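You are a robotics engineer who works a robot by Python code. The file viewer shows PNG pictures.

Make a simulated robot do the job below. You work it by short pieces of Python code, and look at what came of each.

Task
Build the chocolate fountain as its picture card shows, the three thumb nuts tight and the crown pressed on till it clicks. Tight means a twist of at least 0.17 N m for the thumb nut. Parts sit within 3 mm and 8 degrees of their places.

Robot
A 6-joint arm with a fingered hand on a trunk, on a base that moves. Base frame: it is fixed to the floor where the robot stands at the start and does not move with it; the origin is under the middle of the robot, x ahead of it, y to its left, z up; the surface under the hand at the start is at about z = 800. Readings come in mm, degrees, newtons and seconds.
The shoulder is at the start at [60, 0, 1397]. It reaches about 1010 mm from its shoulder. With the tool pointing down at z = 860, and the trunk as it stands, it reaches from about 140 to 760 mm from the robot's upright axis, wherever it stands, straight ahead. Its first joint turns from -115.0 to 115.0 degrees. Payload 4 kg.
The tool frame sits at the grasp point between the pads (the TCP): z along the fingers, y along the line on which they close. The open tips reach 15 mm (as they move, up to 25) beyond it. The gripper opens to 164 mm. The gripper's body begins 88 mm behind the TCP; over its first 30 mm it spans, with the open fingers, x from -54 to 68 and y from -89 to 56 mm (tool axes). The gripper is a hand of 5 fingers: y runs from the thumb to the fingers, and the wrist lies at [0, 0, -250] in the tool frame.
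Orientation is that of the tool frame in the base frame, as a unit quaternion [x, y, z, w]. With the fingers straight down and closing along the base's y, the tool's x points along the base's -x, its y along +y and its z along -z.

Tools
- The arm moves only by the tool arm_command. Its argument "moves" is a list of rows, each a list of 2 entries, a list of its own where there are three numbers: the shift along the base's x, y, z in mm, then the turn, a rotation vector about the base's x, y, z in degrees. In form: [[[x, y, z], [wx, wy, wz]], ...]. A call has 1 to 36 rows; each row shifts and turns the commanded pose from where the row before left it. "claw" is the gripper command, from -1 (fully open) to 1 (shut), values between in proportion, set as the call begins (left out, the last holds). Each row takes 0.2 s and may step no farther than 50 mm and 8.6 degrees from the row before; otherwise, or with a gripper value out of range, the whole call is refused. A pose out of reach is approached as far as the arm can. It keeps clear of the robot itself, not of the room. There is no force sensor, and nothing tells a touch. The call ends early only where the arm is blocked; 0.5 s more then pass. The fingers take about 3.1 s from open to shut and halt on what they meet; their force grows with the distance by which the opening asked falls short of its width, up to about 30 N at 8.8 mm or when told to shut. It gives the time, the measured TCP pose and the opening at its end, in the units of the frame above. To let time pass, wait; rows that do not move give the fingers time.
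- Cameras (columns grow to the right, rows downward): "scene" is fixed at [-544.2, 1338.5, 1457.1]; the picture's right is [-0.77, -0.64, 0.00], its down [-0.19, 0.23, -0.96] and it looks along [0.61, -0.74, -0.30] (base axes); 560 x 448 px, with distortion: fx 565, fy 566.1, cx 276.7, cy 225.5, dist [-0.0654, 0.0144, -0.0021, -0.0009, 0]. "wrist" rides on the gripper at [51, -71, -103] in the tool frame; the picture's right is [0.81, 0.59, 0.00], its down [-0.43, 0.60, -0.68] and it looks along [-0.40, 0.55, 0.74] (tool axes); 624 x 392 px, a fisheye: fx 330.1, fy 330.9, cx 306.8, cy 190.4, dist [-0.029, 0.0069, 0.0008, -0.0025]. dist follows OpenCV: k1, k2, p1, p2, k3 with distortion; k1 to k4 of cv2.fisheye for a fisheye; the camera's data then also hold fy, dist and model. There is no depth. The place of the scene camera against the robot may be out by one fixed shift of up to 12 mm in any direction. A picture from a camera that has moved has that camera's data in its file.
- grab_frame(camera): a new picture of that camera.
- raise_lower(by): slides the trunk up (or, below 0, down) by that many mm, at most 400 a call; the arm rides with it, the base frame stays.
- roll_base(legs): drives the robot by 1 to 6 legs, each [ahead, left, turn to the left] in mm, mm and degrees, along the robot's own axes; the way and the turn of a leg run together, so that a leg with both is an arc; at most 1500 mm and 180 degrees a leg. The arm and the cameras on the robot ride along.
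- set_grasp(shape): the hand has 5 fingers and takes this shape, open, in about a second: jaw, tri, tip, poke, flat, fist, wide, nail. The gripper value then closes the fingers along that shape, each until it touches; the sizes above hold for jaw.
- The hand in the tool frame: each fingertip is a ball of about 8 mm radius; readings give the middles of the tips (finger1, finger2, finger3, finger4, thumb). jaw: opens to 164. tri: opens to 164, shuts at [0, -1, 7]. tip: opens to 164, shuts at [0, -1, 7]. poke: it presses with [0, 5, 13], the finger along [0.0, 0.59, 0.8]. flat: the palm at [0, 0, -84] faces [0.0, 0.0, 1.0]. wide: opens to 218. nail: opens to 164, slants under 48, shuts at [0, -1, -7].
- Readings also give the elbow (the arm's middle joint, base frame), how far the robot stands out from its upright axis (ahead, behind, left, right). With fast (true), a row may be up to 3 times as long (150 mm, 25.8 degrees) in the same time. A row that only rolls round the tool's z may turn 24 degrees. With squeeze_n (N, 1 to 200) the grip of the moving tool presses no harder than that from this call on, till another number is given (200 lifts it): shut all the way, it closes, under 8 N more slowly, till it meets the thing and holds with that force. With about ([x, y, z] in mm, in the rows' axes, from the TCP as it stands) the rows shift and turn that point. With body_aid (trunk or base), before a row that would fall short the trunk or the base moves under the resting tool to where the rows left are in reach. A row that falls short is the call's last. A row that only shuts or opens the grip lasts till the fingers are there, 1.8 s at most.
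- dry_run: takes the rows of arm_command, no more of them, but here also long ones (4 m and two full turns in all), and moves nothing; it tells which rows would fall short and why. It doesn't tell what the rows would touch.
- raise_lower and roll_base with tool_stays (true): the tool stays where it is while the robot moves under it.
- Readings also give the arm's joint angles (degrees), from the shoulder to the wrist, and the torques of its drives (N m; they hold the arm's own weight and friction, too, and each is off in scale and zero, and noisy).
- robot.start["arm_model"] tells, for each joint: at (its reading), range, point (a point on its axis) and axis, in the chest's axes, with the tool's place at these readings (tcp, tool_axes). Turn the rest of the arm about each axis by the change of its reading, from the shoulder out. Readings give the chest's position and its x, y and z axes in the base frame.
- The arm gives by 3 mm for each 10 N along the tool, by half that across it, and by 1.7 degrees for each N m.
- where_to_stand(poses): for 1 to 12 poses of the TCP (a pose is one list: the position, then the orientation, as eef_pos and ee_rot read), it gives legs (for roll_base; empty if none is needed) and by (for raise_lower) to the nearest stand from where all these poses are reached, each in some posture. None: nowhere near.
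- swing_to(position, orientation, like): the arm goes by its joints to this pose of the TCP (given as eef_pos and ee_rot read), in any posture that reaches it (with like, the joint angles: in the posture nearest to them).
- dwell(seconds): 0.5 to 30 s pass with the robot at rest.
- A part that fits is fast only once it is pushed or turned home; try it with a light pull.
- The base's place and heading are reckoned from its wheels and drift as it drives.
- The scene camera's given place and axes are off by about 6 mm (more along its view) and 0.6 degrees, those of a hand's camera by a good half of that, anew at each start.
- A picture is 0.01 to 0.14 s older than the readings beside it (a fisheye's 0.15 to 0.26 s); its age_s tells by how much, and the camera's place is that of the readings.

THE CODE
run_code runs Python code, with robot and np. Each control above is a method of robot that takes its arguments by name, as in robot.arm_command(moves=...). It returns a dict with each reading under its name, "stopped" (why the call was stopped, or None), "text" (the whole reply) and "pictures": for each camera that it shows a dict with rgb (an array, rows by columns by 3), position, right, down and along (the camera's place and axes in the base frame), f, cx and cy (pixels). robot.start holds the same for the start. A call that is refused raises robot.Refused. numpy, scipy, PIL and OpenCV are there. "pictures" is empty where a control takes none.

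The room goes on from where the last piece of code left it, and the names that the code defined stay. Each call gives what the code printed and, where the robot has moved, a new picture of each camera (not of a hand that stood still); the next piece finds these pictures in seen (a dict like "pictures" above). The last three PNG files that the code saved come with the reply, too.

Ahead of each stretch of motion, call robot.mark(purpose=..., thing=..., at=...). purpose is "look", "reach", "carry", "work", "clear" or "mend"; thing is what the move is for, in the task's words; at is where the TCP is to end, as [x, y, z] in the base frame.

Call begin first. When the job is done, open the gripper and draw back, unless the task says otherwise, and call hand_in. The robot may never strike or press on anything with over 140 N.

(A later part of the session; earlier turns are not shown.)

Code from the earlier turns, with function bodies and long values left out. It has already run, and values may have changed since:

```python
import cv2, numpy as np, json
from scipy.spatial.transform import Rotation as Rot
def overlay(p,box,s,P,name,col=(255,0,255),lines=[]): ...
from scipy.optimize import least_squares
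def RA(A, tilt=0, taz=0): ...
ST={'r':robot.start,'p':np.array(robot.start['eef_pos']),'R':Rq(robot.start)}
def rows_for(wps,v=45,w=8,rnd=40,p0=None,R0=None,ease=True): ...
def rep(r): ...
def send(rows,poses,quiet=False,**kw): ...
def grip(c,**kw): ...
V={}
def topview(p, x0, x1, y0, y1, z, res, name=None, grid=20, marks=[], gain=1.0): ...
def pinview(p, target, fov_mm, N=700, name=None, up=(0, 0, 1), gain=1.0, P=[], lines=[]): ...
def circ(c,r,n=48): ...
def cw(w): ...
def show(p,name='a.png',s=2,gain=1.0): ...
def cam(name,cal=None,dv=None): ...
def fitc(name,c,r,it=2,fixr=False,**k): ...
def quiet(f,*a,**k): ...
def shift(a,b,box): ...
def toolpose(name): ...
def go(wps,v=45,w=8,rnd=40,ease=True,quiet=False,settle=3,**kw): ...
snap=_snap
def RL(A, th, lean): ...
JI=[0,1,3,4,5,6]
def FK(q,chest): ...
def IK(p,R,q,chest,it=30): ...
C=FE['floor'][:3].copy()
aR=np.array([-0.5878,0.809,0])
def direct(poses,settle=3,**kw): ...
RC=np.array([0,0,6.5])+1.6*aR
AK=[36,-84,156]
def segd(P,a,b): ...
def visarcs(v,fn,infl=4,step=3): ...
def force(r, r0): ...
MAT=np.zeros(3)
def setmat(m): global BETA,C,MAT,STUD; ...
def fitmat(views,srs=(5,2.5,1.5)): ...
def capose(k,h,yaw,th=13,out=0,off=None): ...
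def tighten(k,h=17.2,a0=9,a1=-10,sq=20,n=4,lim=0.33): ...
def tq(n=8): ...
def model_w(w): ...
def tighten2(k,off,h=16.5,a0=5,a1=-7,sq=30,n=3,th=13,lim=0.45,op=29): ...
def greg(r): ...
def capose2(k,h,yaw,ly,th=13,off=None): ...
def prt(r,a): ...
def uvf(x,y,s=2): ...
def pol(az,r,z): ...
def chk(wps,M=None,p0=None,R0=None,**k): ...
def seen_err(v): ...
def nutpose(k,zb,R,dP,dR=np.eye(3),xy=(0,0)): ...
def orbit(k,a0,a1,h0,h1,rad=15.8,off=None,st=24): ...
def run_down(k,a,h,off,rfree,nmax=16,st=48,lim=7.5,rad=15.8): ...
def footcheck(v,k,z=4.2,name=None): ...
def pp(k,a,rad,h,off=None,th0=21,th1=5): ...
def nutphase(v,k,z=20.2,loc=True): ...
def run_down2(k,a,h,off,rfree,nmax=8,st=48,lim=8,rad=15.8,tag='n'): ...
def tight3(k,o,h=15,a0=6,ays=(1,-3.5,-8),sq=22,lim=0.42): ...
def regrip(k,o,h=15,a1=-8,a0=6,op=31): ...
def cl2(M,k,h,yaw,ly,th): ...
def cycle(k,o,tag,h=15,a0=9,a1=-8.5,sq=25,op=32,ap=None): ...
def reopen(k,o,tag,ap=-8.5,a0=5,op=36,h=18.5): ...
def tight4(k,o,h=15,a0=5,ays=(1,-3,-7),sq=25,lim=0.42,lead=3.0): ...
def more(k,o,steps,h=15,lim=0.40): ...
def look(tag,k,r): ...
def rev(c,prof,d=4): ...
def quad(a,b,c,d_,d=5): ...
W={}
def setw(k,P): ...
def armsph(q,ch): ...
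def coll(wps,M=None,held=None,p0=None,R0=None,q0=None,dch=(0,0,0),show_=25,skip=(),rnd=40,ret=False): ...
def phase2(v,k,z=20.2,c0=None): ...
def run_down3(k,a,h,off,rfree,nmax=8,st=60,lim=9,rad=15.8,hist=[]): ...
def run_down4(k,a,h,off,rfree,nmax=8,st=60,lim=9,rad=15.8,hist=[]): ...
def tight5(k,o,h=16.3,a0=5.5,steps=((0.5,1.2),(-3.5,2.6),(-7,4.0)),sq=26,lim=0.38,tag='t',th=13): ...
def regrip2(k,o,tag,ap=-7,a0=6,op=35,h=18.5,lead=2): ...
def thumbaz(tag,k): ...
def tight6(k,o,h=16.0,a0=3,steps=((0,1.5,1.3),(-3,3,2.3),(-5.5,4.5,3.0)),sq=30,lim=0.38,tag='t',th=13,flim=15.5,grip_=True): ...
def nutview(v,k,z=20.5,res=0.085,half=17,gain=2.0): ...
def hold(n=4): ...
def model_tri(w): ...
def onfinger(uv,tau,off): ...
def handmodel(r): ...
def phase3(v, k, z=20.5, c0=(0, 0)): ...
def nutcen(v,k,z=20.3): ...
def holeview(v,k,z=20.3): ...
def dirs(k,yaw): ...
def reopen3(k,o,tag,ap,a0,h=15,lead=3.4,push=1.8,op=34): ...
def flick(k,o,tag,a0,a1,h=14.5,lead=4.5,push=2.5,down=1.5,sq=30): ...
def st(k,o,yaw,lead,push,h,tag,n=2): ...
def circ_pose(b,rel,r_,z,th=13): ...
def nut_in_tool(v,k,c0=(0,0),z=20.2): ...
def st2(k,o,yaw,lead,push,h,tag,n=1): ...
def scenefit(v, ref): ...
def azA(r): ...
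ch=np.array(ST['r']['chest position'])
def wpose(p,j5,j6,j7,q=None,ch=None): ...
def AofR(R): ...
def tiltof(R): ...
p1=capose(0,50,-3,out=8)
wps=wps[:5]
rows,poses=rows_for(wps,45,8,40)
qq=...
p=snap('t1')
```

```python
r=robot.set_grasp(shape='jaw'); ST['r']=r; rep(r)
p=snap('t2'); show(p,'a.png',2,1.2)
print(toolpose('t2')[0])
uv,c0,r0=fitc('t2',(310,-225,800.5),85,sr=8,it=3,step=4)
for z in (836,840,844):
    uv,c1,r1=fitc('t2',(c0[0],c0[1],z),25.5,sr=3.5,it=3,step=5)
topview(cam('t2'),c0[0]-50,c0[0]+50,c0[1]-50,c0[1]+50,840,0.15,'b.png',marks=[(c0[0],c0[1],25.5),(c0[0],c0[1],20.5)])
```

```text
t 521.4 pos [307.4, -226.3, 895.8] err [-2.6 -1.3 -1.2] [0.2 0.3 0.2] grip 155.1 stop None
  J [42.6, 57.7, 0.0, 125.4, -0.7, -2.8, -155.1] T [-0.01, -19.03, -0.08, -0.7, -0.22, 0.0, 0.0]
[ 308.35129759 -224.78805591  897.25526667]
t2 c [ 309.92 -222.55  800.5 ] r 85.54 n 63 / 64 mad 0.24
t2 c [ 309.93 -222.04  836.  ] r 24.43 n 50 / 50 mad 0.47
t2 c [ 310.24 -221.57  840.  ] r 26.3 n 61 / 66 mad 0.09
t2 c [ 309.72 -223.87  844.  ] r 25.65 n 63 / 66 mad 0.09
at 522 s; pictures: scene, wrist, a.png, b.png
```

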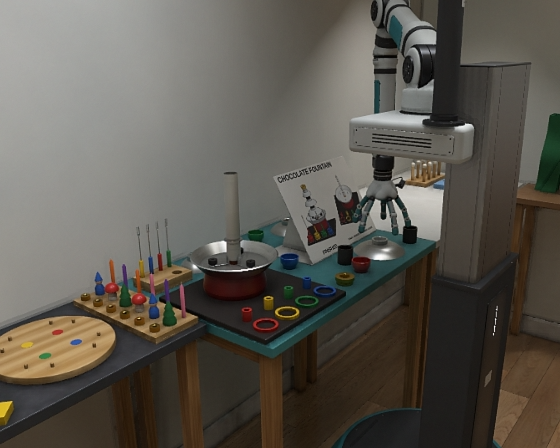

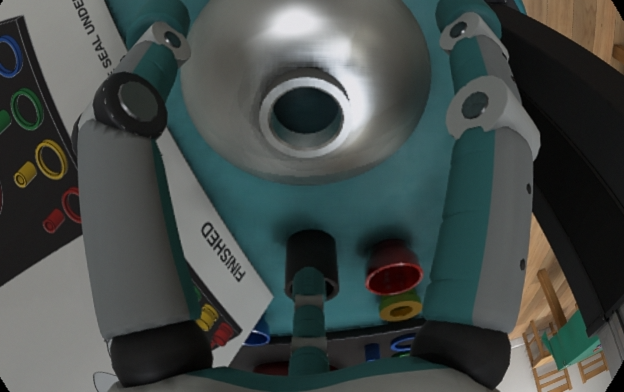

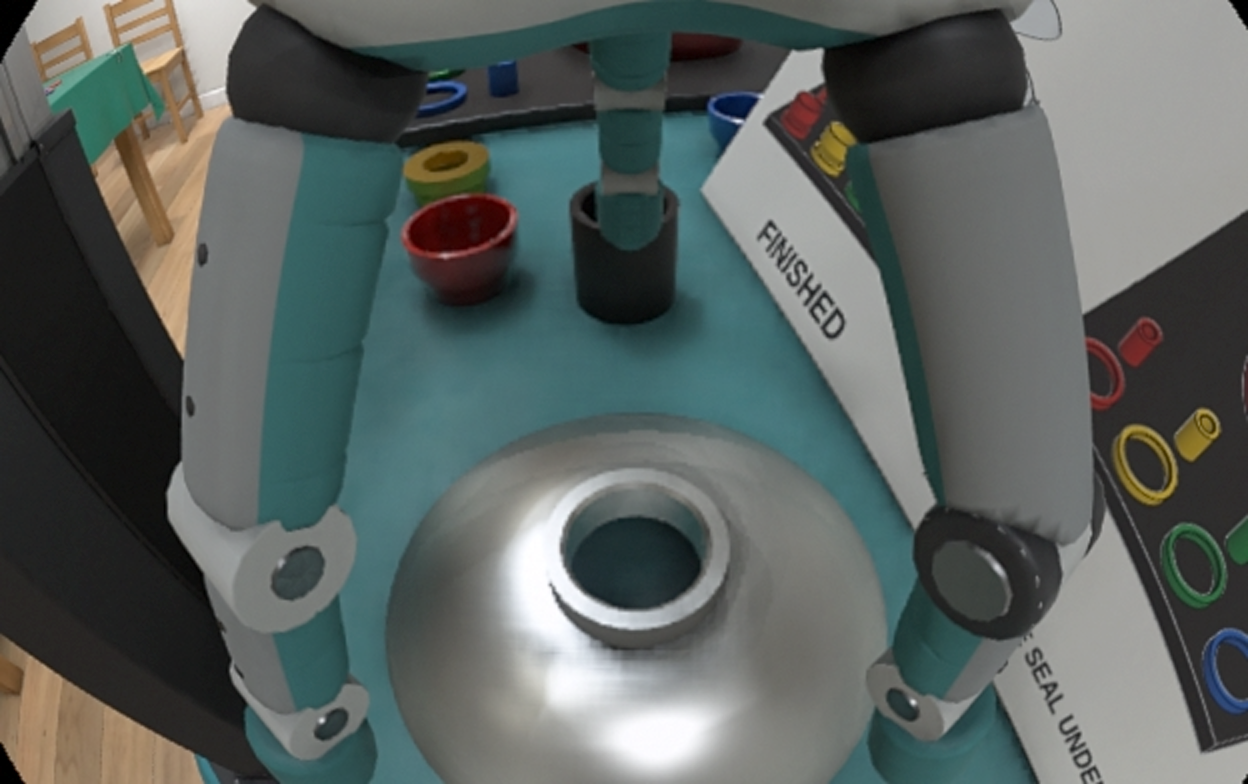

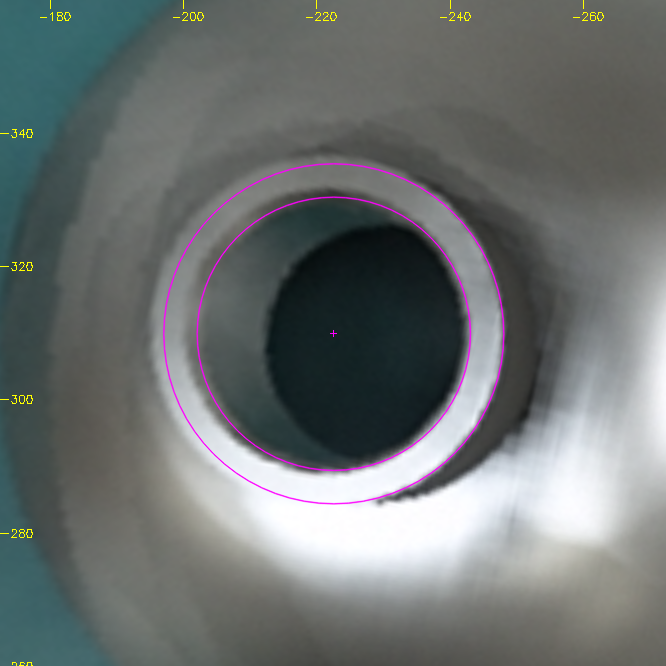

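```python
HB=np.array([310.0,-222.5,841.8])
dP,dR=seen_err('t2'); print(dP,np.degrees(Rot.from_matrix(dR).as_rotvec()))
Rg=RA(77)
tgt=HB+[0,0,0]-Rg@RC+dP
print(tgt)
r=go([(tgt,dR@Rg)],v=8,settle=2,claw=cw(68),squeeze_n=20)
print(r['fingertips'])
p=snap('t3'); show(p,'a.png',2,1.2); print(toolpose('t3')[0])
```

```text
[ 1.64870241 -0.21194409 -0.25526667] [-0.37000419 -0.27261662 -0.23725353]
[ 311.28874838 -224.27092039  848.04473333]
t 524.0 pos [310.9, -225.2, 846.6] err [-0.4 -0.9 -1.4] [0.3 0.4 0.4] grip 66.9 stop None
  J [41.9, 66.3, 0.0, 119.6, 0.4, -6.0, -155.5] T [0.31, -20.14, -0.61, 0.69, -0.02, 0.13, 0.11]
[[40.1, -12.8, 7.2], [23.7, 34.2, 7.5], [-24.4, 33.0, 6.9], [-38.8, -13.5, 6.8], [-0.5, -42.2, 6.7]]
[ 311.07141679 -224.82526865  846.68244863]
at 524 s; pictures: scene, wrist, a.png
```

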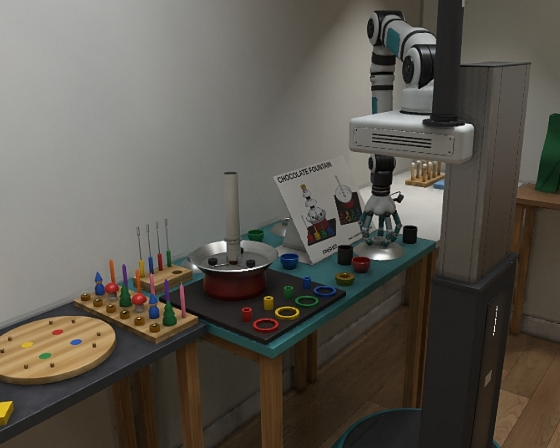

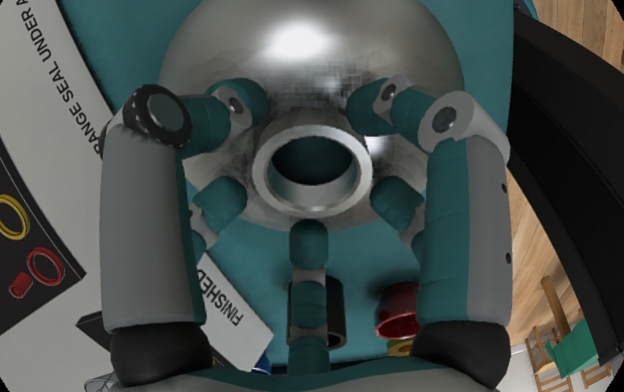

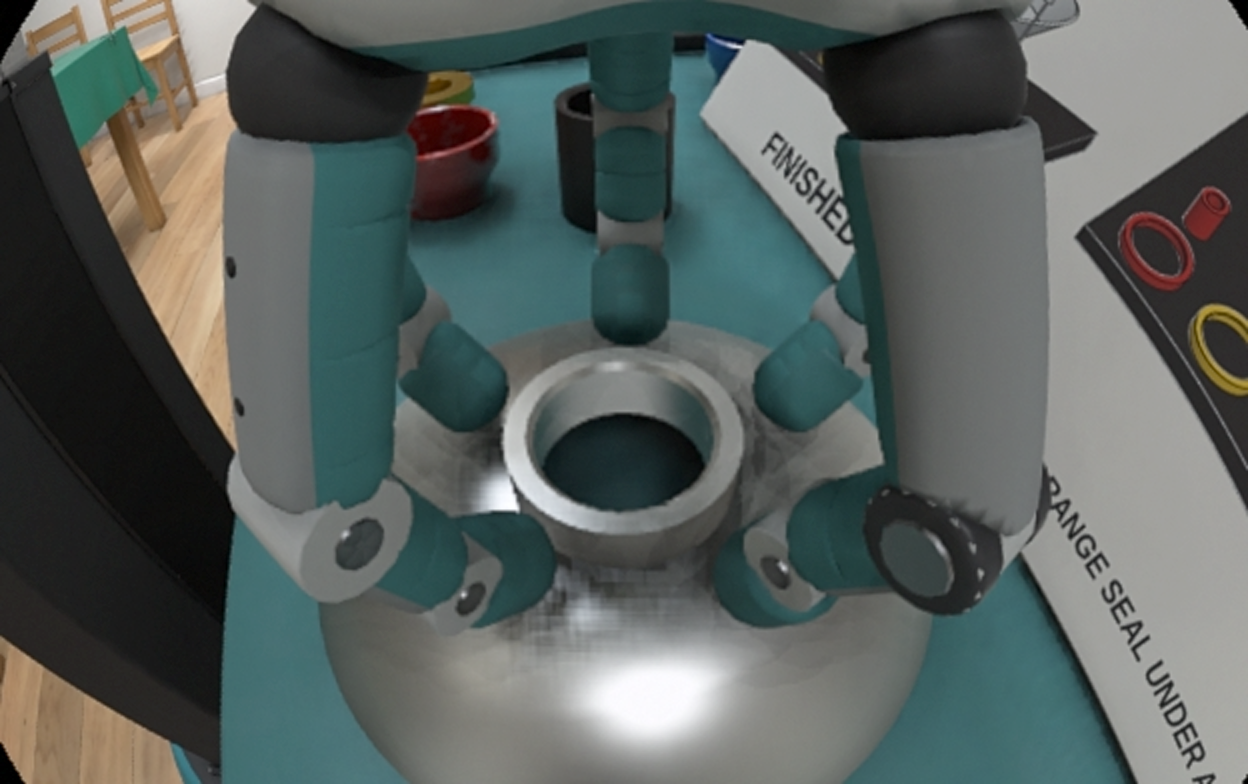

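```python
for z in (838,840,842,844):
    a=quiet(fitc,'t2',(310,-222.5+(841.8-z)*0.57,z),26,sr=2,it=3,step=5)
    b=quiet(fitc,'t3',(310,-222.5+(841.8-z)*0.8,z),26,sr=2.5,it=3,step=5)
    print(z,np.round(a[1],2),round(a[2],2),np.round(b[1],2),round(b[2],2))
print(fitc('t3',(310,-222.5,801),85,sr=3,it=3,step=3,arcs=[(215,300),(60,70),(88,98)])[1:])
P,R=toolpose('t3'); print('ring',P+R@RC)
topview(cam('t3'),260,360,-272,-172,841.8,0.15,'b.png',marks=[(310,-222.5,26),(310,-222.5,21)])
```

```text
838 [ 310.5  -220.43  838.  ] 26.63 [ 310.36 -220.74  838.  ] 26.8
840 [ 310.24 -221.58  840.  ] 26.3 [ 310.02 -222.38  840.  ] 26.32
842 [ 309.98 -222.72  842.  ] 25.98 [ 309.68 -224.02  842.  ] 25.85
844 [ 309.71 -223.87  844.  ] 25.65 [ 309.34 -225.66  844.  ] 25.37
t3 c [ 309.73 -223.93  801.  ] r 85.28 n 11 / 11 mad 0.3
(array([ 309.73131758, -223.93449988,  801.        ]), np.float64(85.27818790102656))
ring [ 311.43138747 -223.26766613  840.18212022]
at 524 s; pictures: b.png
```

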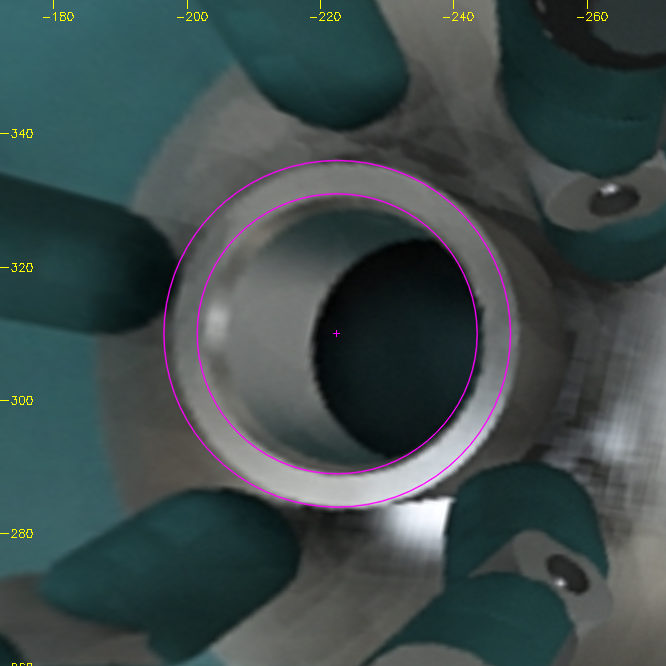

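```python
r=direct([(ST['p']+[-1.7,-0.6,-3.0],ST['R'])],settle=1,quiet=True)
r=grip(1,squeeze_n=20)
p=snap('t4'); show(p,'a.png',2,1.2); P,R=toolpose('t4'); print('ring',P+R@RC)
a=fitc('t4',(309.8,-223.8,841.8),26,sr=2,it=3,step=5)
```

```text
t 525.9 pos [309.6, -225.7, 842.8] err [ 0.  -0.8 -2.2] [0.2 0.4 0.3] grip 47.6 stop None
  J [42.0, 66.9, 0.0, 119.2, 0.7, -6.2, -155.9] T [-0.43, -19.68, -0.46, -0.6, -0.14, -0.02, -0.06]
  tips [[29.8, -9.9, 6.4], [18.0, 25.9, 6.1], [-18.2, 23.9, 5.9], [-29.5, -9.4, 6.0], [0.1, -31.4, 6.5]]
ring [ 312.29065795 -223.10382303  836.42983576]
t4 c [ 311.18 -223.68  841.8 ] r 25.64 n 68 / 70 mad 0.11
at 526 s; pictures: scene, wrist, a.png
```

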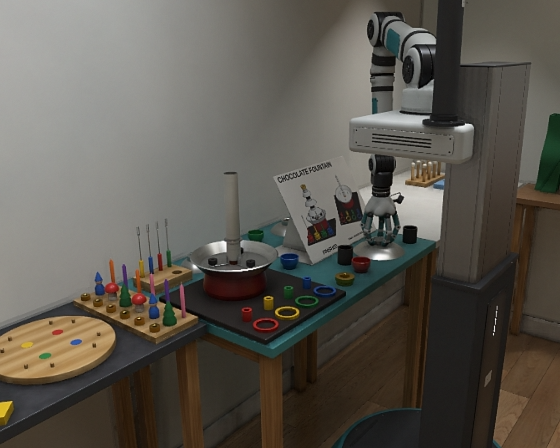

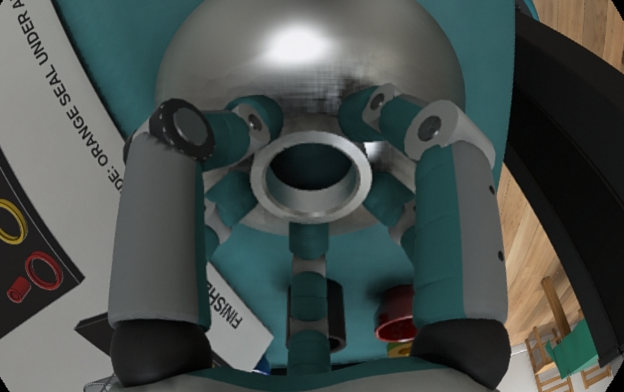

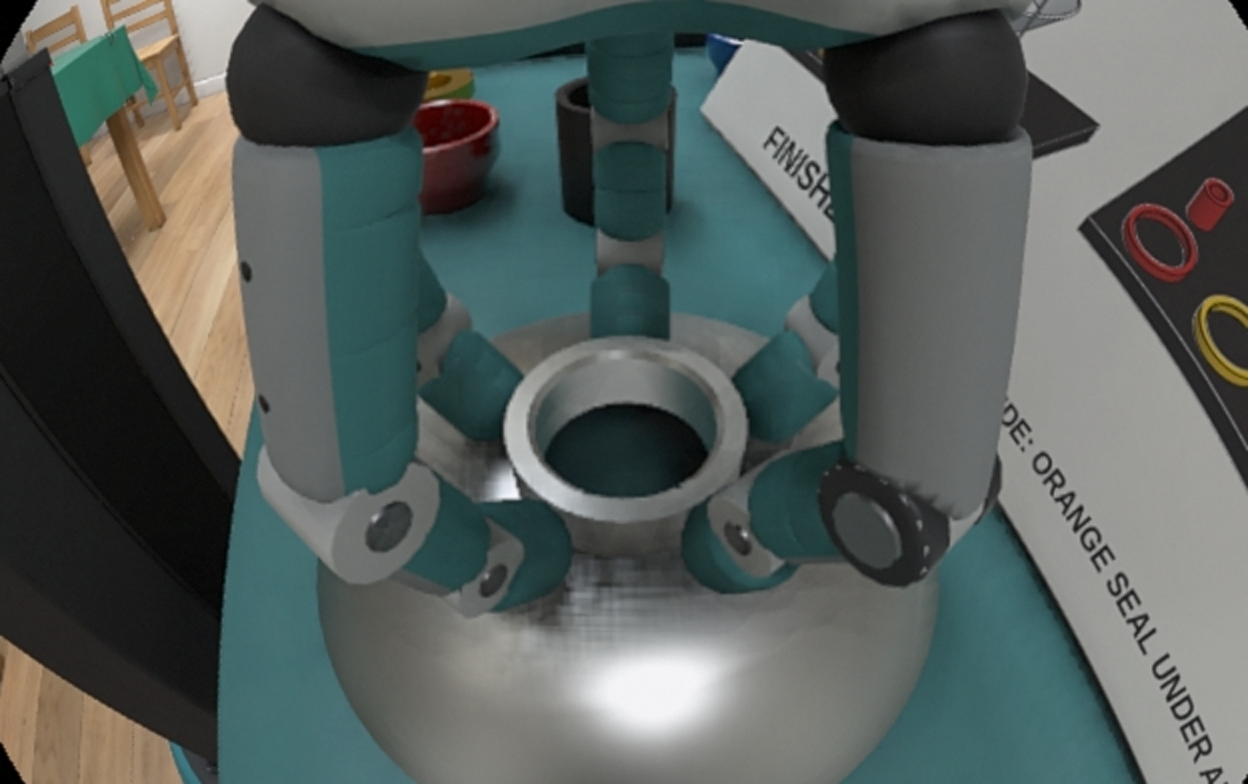

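```python
def dome(Rr,h,z0=13,n=20):
    S=[]
    for f,zz in ((1.0,h),(0.8,z0+(h-z0)*0.55),(0.55,z0+(h-z0)*0.2)):
        for a in np.linspace(0,2*np.pi,n,endpoint=False): S.append([f*Rr*np.cos(a),f*Rr*np.sin(a),zz,2])
    return np.array(S)
W.pop('big',None)
setw('sp1',rev((344,-66),[(23.5,800),(23.5,851)])); setw('sp2',rev((275,-376),[(23.5,800),(23.5,851)]))
p0=ST['p'].copy(); R0_=ST['R']; E=R0_@RA(AofR(R0_)).T
wps=[(p0+[0,0,40],R0_),(np.array([322,-205,935.]),RA(76)),(np.array([365,-60,1050.]),RA(55)),(np.array([385,120,1170.]),RA(25)),(np.array([440,270,1208.]),RA(-2)),(np.array([456.5,317,1206.]),RA(-4)),(np.array([456.5,317,1172.]),RA(-4))]
q=coll(wps,held=dome(85,42),show_=70,rnd=20)
rows,poses=rows_for(wps,35,6,20); print(len(rows))
qq=np.array(ST['r']['joint angles'],float)
for P,R in poses:
    qq,e=IK(P,R,qq,ch); print(np.round(P),round(AofR(R)),np.round(qq[JI]))
```

```text
end [-39.  29. 108.   0.  44.   7.] min [ -39.   10.  108.   -7.   -6. -164.] max [ 42.  65. 143.  22.  47.   7.] step 31.8 err 0.2
  table/hand 10 @[310, -225, 855]; tube/hand 11 @[422, 220, 1195]; card/hand 26 @[310, -225, 855]; sp1/hand 43 @[316, -214, 911]; sp2/hand 46 @[310, -225, 855]
23
[ 310. -225.  862.] 77 [  42.   64.  121.    2.   -5. -157.]
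[ 312. -220.  895.] 77 [  41.   58.  125.    2.   -3. -156.]
[ 320. -208.  926.] 76 [  39.   53.  128.    4.   -1. -155.]
[ 327. -187.  950.] 73 [  35.   48.  132.  -12.    0. -133.]
[ 335. -160.  970.] 70 [  31.   44.  135.   -2.    1. -134.]
[ 343. -134.  991.] 66 [  26.   40.  137.   -1.    3. -127.]
[ 351. -108. 1012.] 62 [  21.   36.  139.   -0.    5. -119.]
[ 358.  -82. 1032.] 58 [  16.   32.  141.   -0.    8. -110.]
[ 365.  -56. 1052.] 54 [  11.   28.  142.   -0.   11. -101.]
[ 369.  -28. 1071.] 50 [  6.  24. 143.  -0.  14. -91.]
[ 372.    0. 1090.] 45 [  1.  20. 143.  -0.  17. -81.]
[ 375.   29. 1109.] 40 [ -5.  17. 143.  -0.  21. -72.]
[ 378.   57. 1128.] 35 [-10.  14. 142.  -0.  24. -62.]
[ 381.   85. 1147.] 31 [-14.  11. 141.   0.  28. -53.]
[ 385.  114. 1165.] 26 [-19.  10. 138.   0.  32. -43.]
[ 394.  144. 1176.] 21 [-23.  10. 135.   0.  35. -34.]
[ 405.  175. 1184.] 15 [-26.  12. 131.   0.  37. -25.]
[ 417.  206. 1192.] 9 [-30.  14. 126.   0.  39. -16.]
[ 428.  238. 1200.] 4 [-32.  17. 121.   0.  42.  -8.]
[ 440.  269. 1206.] -2 [-35.  19. 116.   0.  45.   1.]
[ 451.  301. 1207.] -3 [-37.  23. 111.   0.  46.   4.]
[ 456.  317. 1189.] -4 [-38.  26. 108.   0.  45.   6.]
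[ 456.  317. 1172.] -4 [-38.  28. 109.   0.  43.   6.]
at 526 s; pictures: none, as the robot has not moved
```

```python
def go2(parts,settle=3,quiet=False,**kw):
    rows=[];poses=[];p0_,R0__=ST['p'],ST['R']
    for wp,v,w,rnd,ease in parts:
        a,b=rows_for(wp,v,w,rnd,p0=p0_,R0=R0__,ease=ease); rows+=a; poses+=b; p0_,R0__=poses[-1]
    rows+=[[[0,0,0],[0,0,0]]]*settle; poses+=[poses[-1]]*settle
    return send(rows,poses,quiet,**kw)
robot.mark(purpose='carry',thing='big tier',at=[456,317,1062])
r=go2([([(p0+[0,0,8],R0_)],8,6,0,False),
       ([(p0+[0,0,40],R0_),(np.array([322,-205,935.]),RA(76)),(np.array([375,-60,1050.]),RA(55)),(np.array([392,120,1180.]),RA(25)),(np.array([440,270,1212.]),RA(-2)),(np.array([456.5,317,1204.]),RA(-4))],35,6,20,True),
       ([(np.array([456.5,317,1172.]),RA(-4))],12,6,0,False)],settle=3)
p=snap('t5'); show(p,'a.png',2,1.3); P,R=toolpose('t5'); print(P,seen_err('t5')[0],np.degrees(Rot.from_matrix(seen_err('t5')[1]).as_rotvec()))
s=snap('s_t5','scene'); overlay(cam('s_t5'),(180,110,290,220),8,[],'b.png',lines=[circ((C[0],C[1],1141),18.5)]);
```

```text
t 532.5 pos [456.2, 317.1, 1170.1] err [-0.3  0.1 -1.9] [ 0.5 -0.1  0.1] grip 47.1 stop None
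  J [-38.6, 27.8, 0.0, 109.3, 0.3, 42.4, 6.2] T [-0.2, -20.17, -0.42, -7.0, -0.02, 0.04, 0.01]
[ 455.87440111  318.84946744 1168.68272585] [ 0.62559889 -1.84946744  3.31727415] [-0.36352392  0.14687664 -0.11807269]
at 533 s; pictures: scene, wrist, a.png, b.png
```

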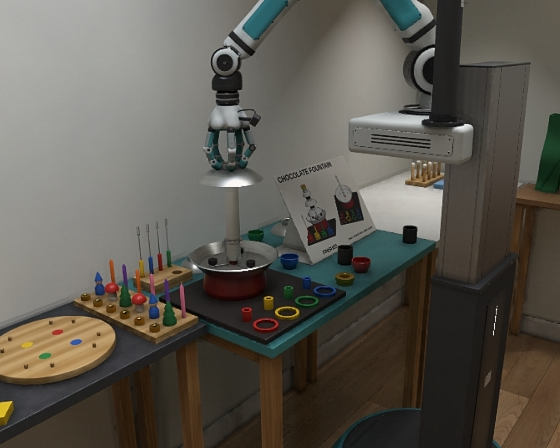

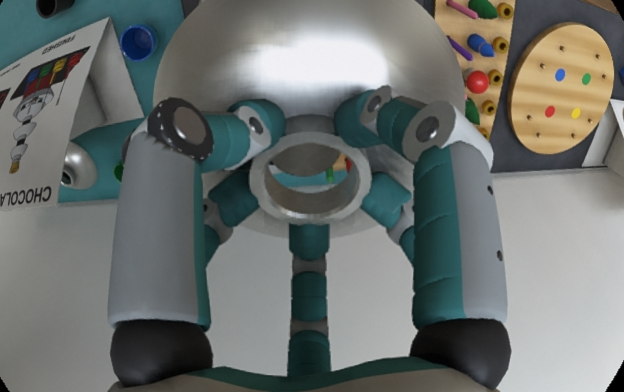

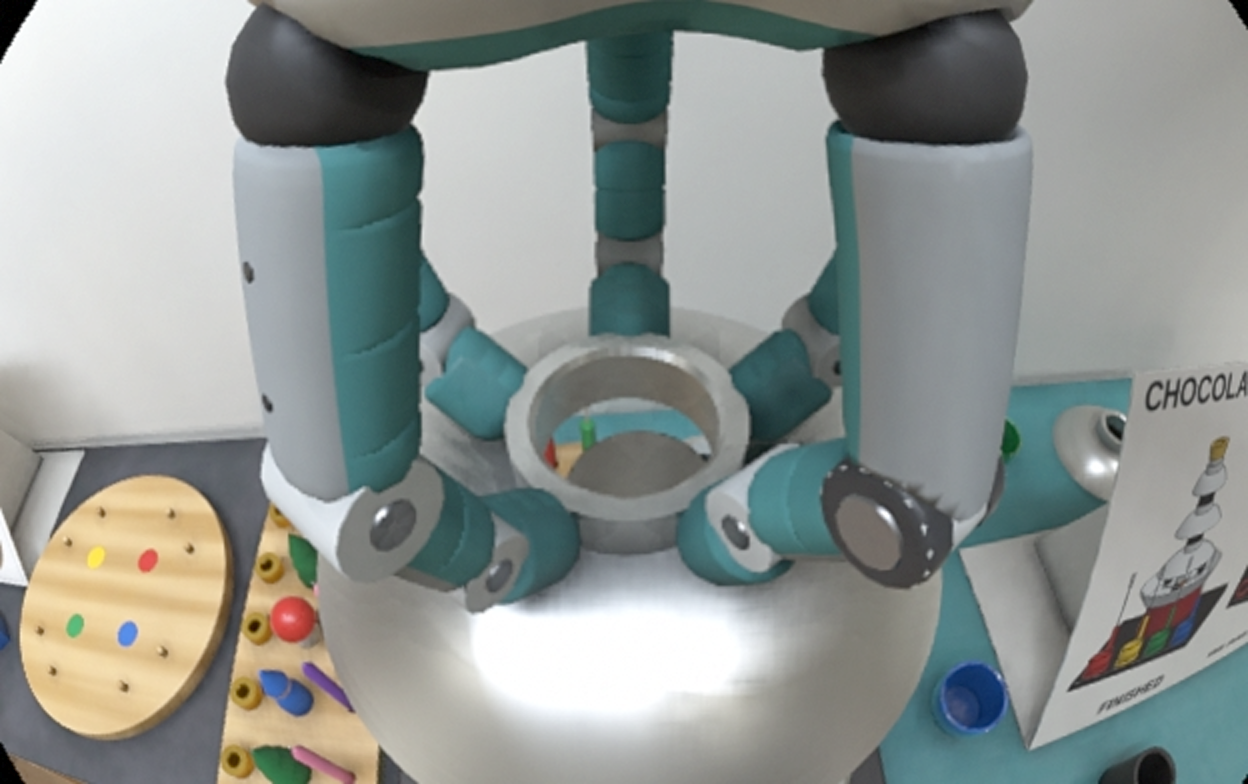

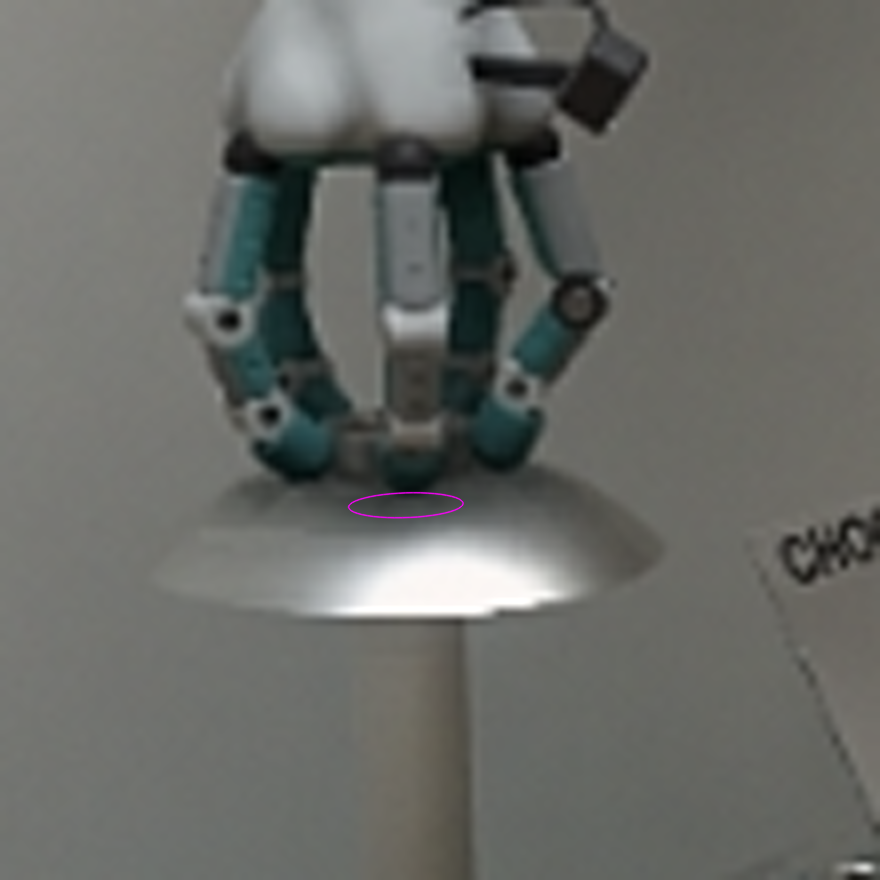

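```python
P,R=toolpose('t5')
hz=(P+R@np.array([0,0,1.1]))[2]
uv,hc,hr=fitc('t5',(P[0]+0.5,P[1],hz),25.7,sr=2,it=3,step=5,arcs=[(-60,100),(130,230),(250,300)])
for z in (1140,1141,1142):
    uv,tc,tr=fitc('t5',(C[0],C[1],z),18.5,sr=4,it=3,step=3,arcs=[(-55,55)],fixr=True)
    uv,tc2,tr2=fitc('t5',tc,18.5,sr=2,it=3,step=3,arcs=[(-60,60)])
im,back=pinview(cam('t5'),hc+[0,0,-8],70,700,'a.png',gain=1.2,lines=[circ(hc,hr),circ(np.r_[tc[:2]+[0.9,0],1141],18.5),circ(hc+R@[0,0,16],19.5)])
```

```text
t5 c [ 457.49  319.44 1167.58] r 25.97 n 48 / 57 mad 0.26
t5 c [ 457.82  316.39 1140.  ] r 18.5 n 33 / 36 mad 0.19
t5 c [ 457.91  316.4  1140.  ] r 18.42 n 37 / 39 mad 0.17
t5 c [ 456.97  316.5  1141.  ] r 18.5 n 35 / 36 mad 0.19
t5 c [ 457.23  316.44 1141.  ] r 18.27 n 33 / 39 mad 0.1
t5 c [ 456.1   316.55 1142.  ] r 18.5 n 35 / 36 mad 0.2
t5 c [ 456.51  316.5  1142.  ] r 18.15 n 32 / 39 mad 0.1
at 533 s; pictures: a.png
```

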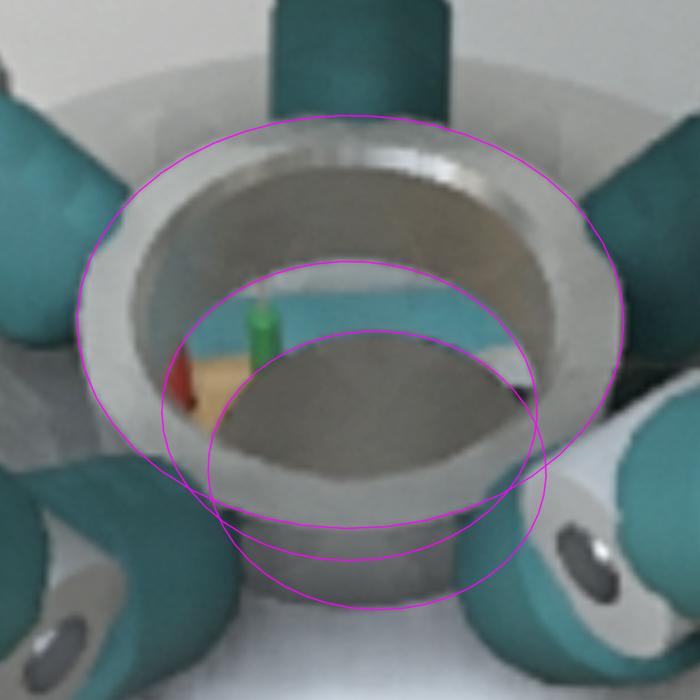

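```python
def hubcheck(v,hz_t=1.1,rh=25.8,depth=16,ztop=1141,arcs=[(-55,55)],harcs=[(-60,100),(130,230),(250,300)],name='a.png',rb=19.5):
    P,R=toolpose(v); hz=(P+R@np.array([0,0,hz_t]))[2]; c0=P+R@RC
    uv,hc,hr=fitc(v,(c0[0],c0[1],hz),rh,sr=2,it=3,step=5,arcs=harcs)
    uv,tc,tr=fitc(v,(C[0],C[1],ztop),18.4,sr=4,it=3,step=3,arcs=arcs,fixr=True)
    hb=hc+R@[0,0,depth]
    pinview(cam(v),hc+[0,0,-8],70,700,name,gain=1.2,lines=[circ(hc,hr),circ(tc,18.4),circ(hb,rb)])
    print('tube - bore bottom',np.round(tc-hb,2)); return tc-hb
r=go([(ST['p']+[-0.2,-3.2,-6.5],ST['R'])],v=4,settle=3,ease=False)
p=snap('t6'); d=hubcheck('t6')
```

```text
t 533.6 pos [455.1, 314.1, 1164.2] err [-1.2  0.3 -1.3] [ 0.5 -0.1  0.1] grip 47.0 stop None
  J [-38.2, 28.1, 0.0, 109.9, 0.3, 41.5, 5.8] T [-0.08, -19.32, -0.09, -7.34, -0.13, 0.1, -0.1]
t6 c [ 456.44  314.33 1162.64] r 25.95 n 46 / 56 mad 0.24
t6 c [ 457.04  317.45 1141.  ] r 18.4 n 36 / 37 mad 0.19
tube - bore bottom [ 0.56  3.03 -5.64]
at 534 s; pictures: scene, wrist, a.png
```

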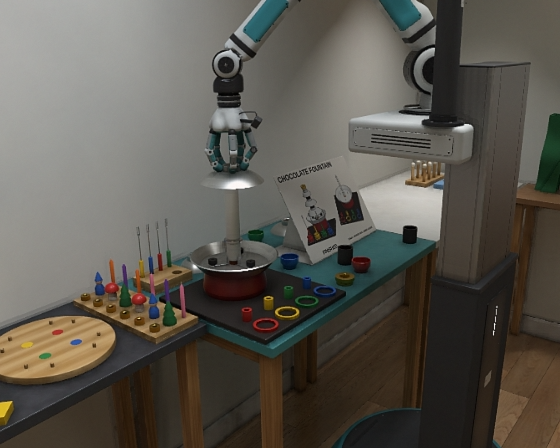

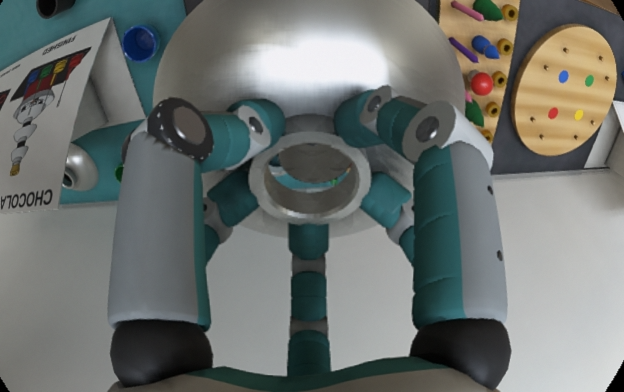

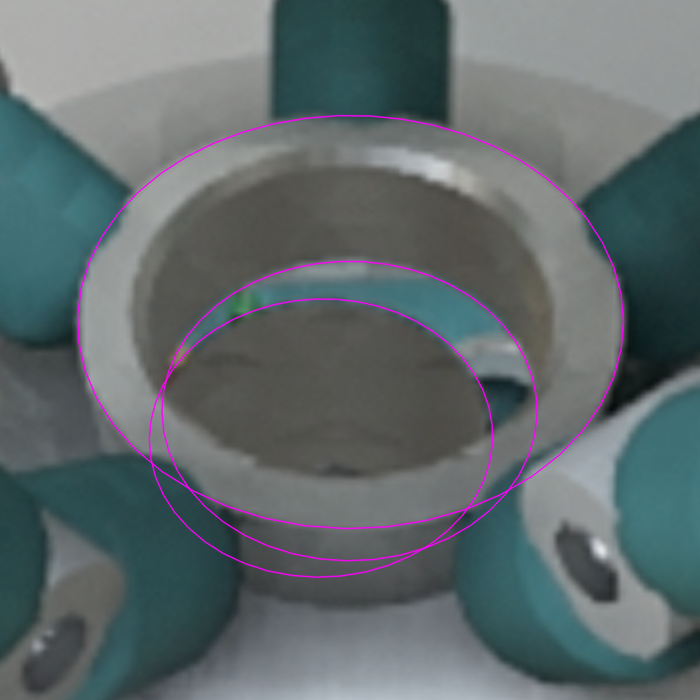

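```python
p=snap('t7'); d=hubcheck('t7'); print(p['r']['eef_pos'],p['r']['joint angles'],p['r']['t'],V['t6']['r']['eef_pos'],V['t5']['r']['eef_pos'], V['t5']['position'],V['t6']['position'],V['t7']['position'])
s=snap('s_t7','scene'); print(shift(V['s_t5'],V['s_t7'],(205,95,262,187)) if False else '')
```

```text
t7 c [ 456.44  314.31 1162.64] r 25.95 n 45 / 56 mad 0.2
t7 c [ 457.03  317.48 1141.  ] r 18.4 n 36 / 37 mad 0.18
tube - bore bottom [ 0.56  3.07 -5.64]
[455.1, 314.1, 1164.2] [-38.2, 28.1, 0.0, 109.9, 0.3, 41.5, 5.8] 533.6 [455.1, 314.1, 1164.2] [456.2, 317.1, 1170.1] [ 368.7  324.8 1271.3] [ 367.9  319.9 1266.4] [ 367.9  319.9 1266.4]

at 534 s; pictures: a.png
```

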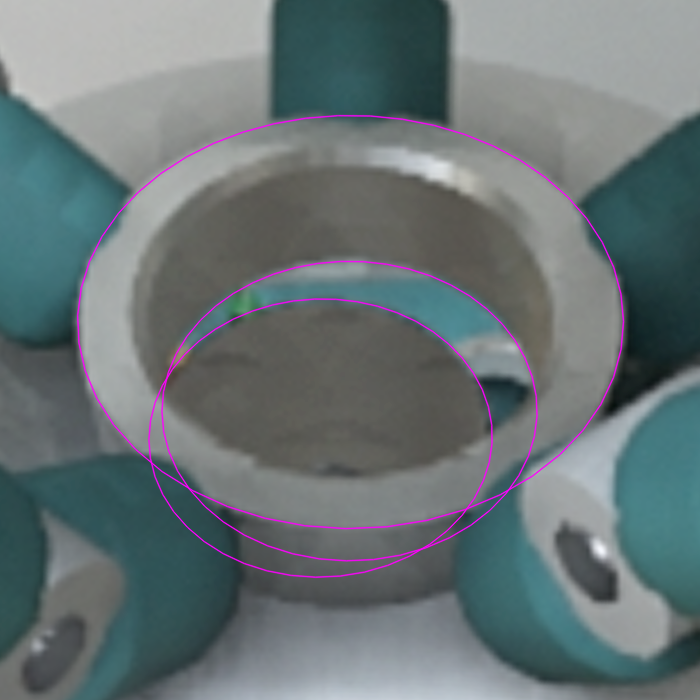

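```python
r0=ST['r']; p_=ST['p'].copy(); R_=ST['R']
r=direct([(p_+[0.1,0.9,-1.5],R_),(p_+[0.2,1.9,-3],R_),(p_+[0.2,1.9,-6],R_),(p_+[0.2,1.9,-9],R_),(p_+[0.2,1.9,-12],R_)],settle=2)
print(force(r,r0),r['fingertips'])
p=snap('t8'); P,R=toolpose('t8'); print(P)
im,back=pinview(cam('t8'),P+R@[0,0,9],70,700,'a.png',gain=1.2)
```

```text
t 535.1 pos [455.7, 314.2, 1152.5] err [-0.8 -1.5 -1. ] [ 0.5 -0.1  0.1] grip 46.9 stop None
  J [-38.2, 29.5, 0.0, 109.8, 0.5, 40.2, 5.7] T [1.26, -19.6, -0.21, -6.84, -0.56, 0.41, 0.01]
[-0.6  2.9 -0.9] [[29.6, -9.9, 6.1], [17.7, 25.5, 5.4], [-16.1, 24.0, 5.0], [-28.2, -9.2, 5.4], [-0.4, -29.9, 5.4]]
[ 455.6671001   315.06345962 1152.0699778 ]
at 535 s; pictures: scene, wrist, a.png
```

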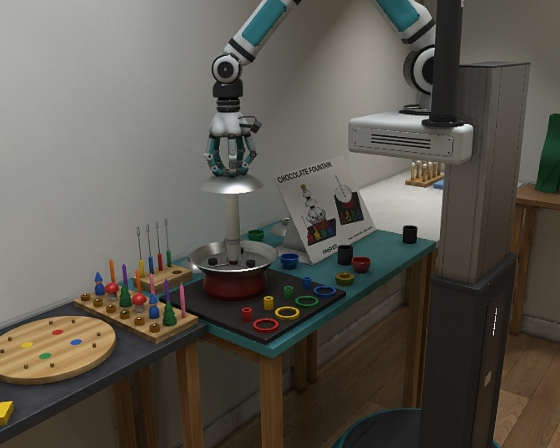

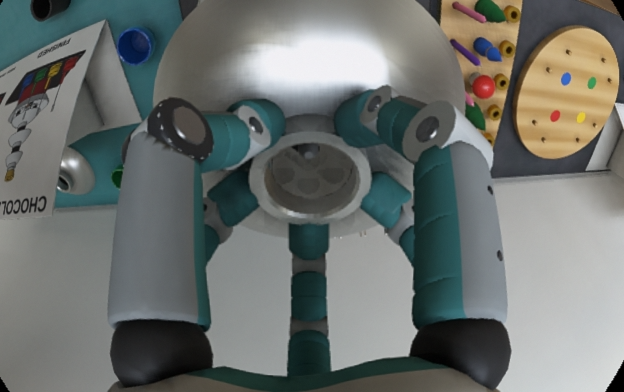

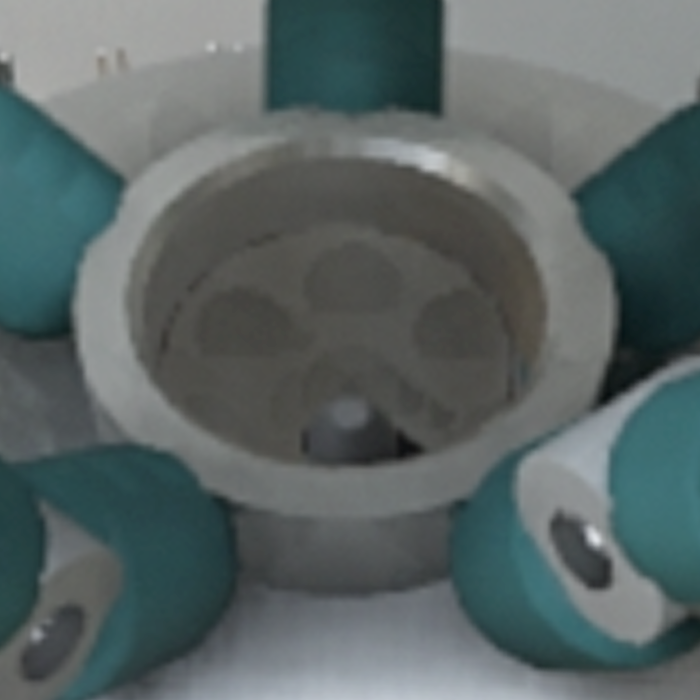

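```python
r0=ST['r']; p_=ST['p'].copy()
r=go([(p_+[0.1,0.6,-10],R_),(np.array([p_[0]+0.3,p_[1]+0.8,1063.5]),R_)],v=16,settle=2,rnd=5)
print(force(r,r0),r['fingertips'])
p=snap('t9'); show(p,'a.png',2,1.2); P,R=toolpose('t9'); print(P)
s=snap('s_t9','scene'); overlay(cam('s_t9'),(180,150,290,290),7,[],'b.png');
```

```text
t 537.0 pos [456.3, 315.5, 1063.5] err [-0.5 -1.   0. ] [ 0.5 -0.1  0.1] grip 47.3 stop None
  J [-38.3, 40.5, 0.0, 108.2, 0.5, 30.9, 5.8] T [0.12, -22.28, -0.23, -6.24, -0.3, 0.07, 0.11]
[ 0.5 -2.2 -1.4] [[28.6, -9.5, 5.7], [17.7, 25.5, 5.4], [-16.9, 23.3, 6.2], [-28.2, -9.2, 5.4], [-0.4, -29.9, 5.4]]
[ 457.0827347   317.68680776 1063.68764729]
at 537 s; pictures: scene, wrist, a.png, b.png
```

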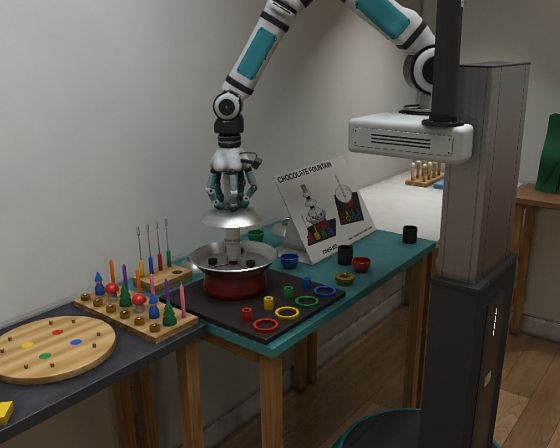

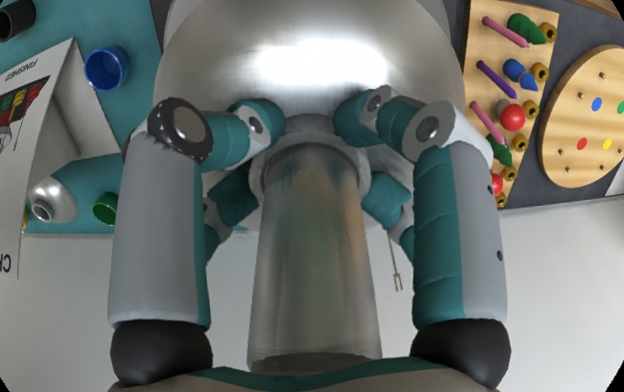

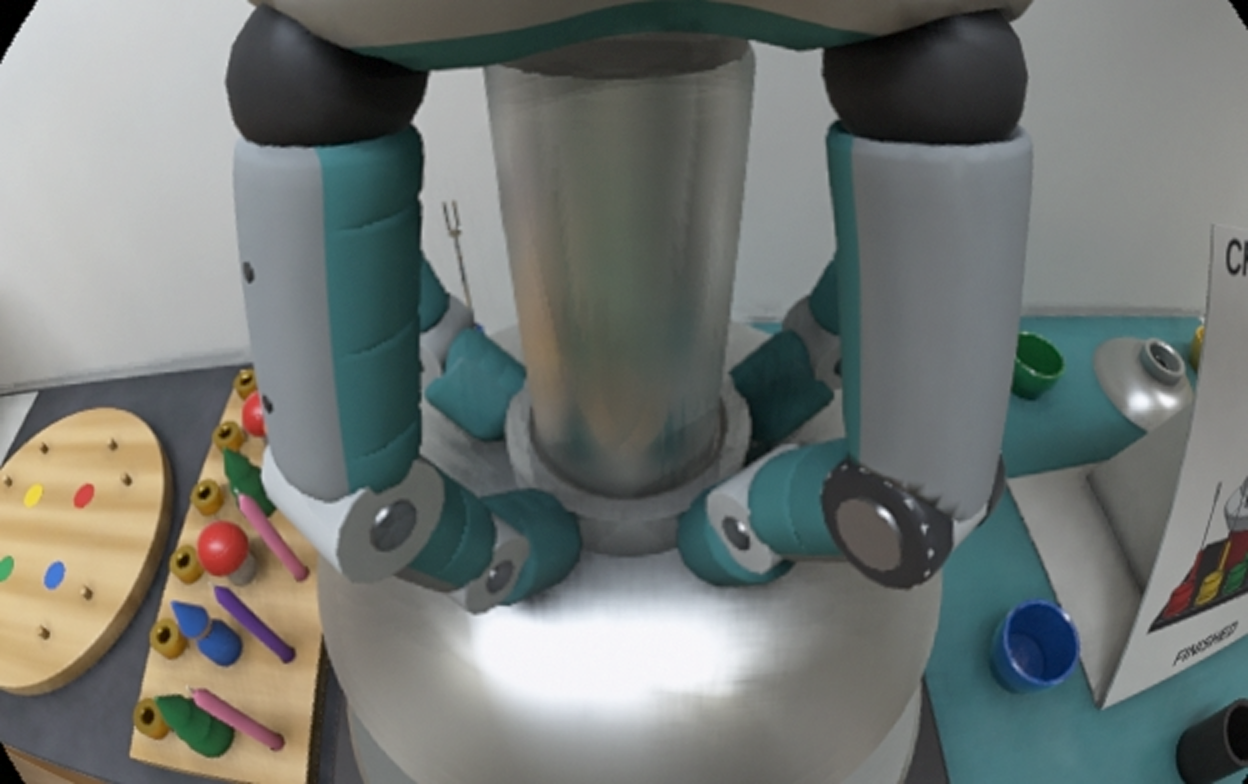

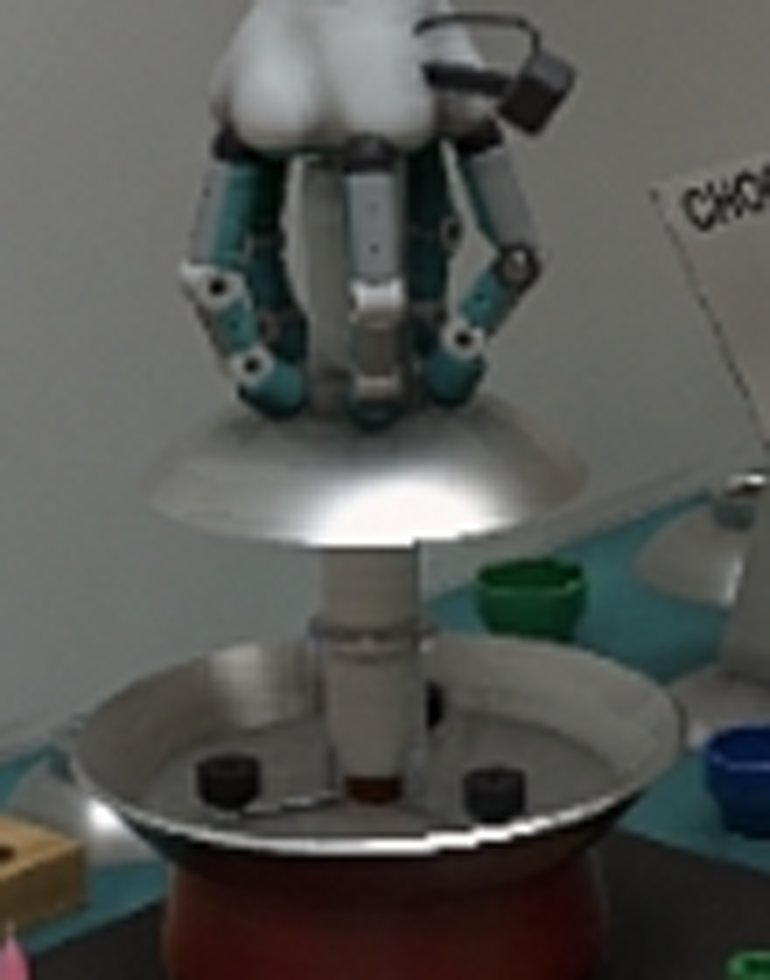

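```python
robot.mark(purpose='clear',thing='big tier',at=[456,317,1165])
p_=ST['p'].copy()
r=direct([(p_+[0,0,-2.5],R_),(p_+[0,0,-2.5],R_),(p_+[0,0,-2.5],R_)],settle=1,claw=cw(68))
print(r['fingertips'])
p=snap('t10'); show(p,'a.png',2,1.2); P,R=toolpose('t10'); print(P)
s=snap('s_t10','scene'); overlay(cam('s_t10'),(180,150,290,290),7,[],'b.png',lines=[circ((C[0],C[1],931.5),85),circ((C[0],C[1],973),26)]);
```

```text
t 538.5 pos [457.4, 315.7, 1061.1] err [ 0.6 -0.8  0.1] [ 0.5 -0.1  0.1] grip 65.4 stop None
  J [-38.3, 40.9, 0.0, 108.0, 0.4, 30.6, 5.8] T [-0.01, -20.77, -0.25, -5.83, -0.13, 0.11, 0.05]
[[38.3, -12.5, 7.5], [23.7, 33.6, 6.1], [-24.5, 32.4, 7.5], [-37.9, -13.1, 7.2], [-0.7, -41.2, 6.7]]
[ 456.76046387  316.56590564 1060.64012553]
at 538 s; pictures: scene, wrist, a.png, b.png
```

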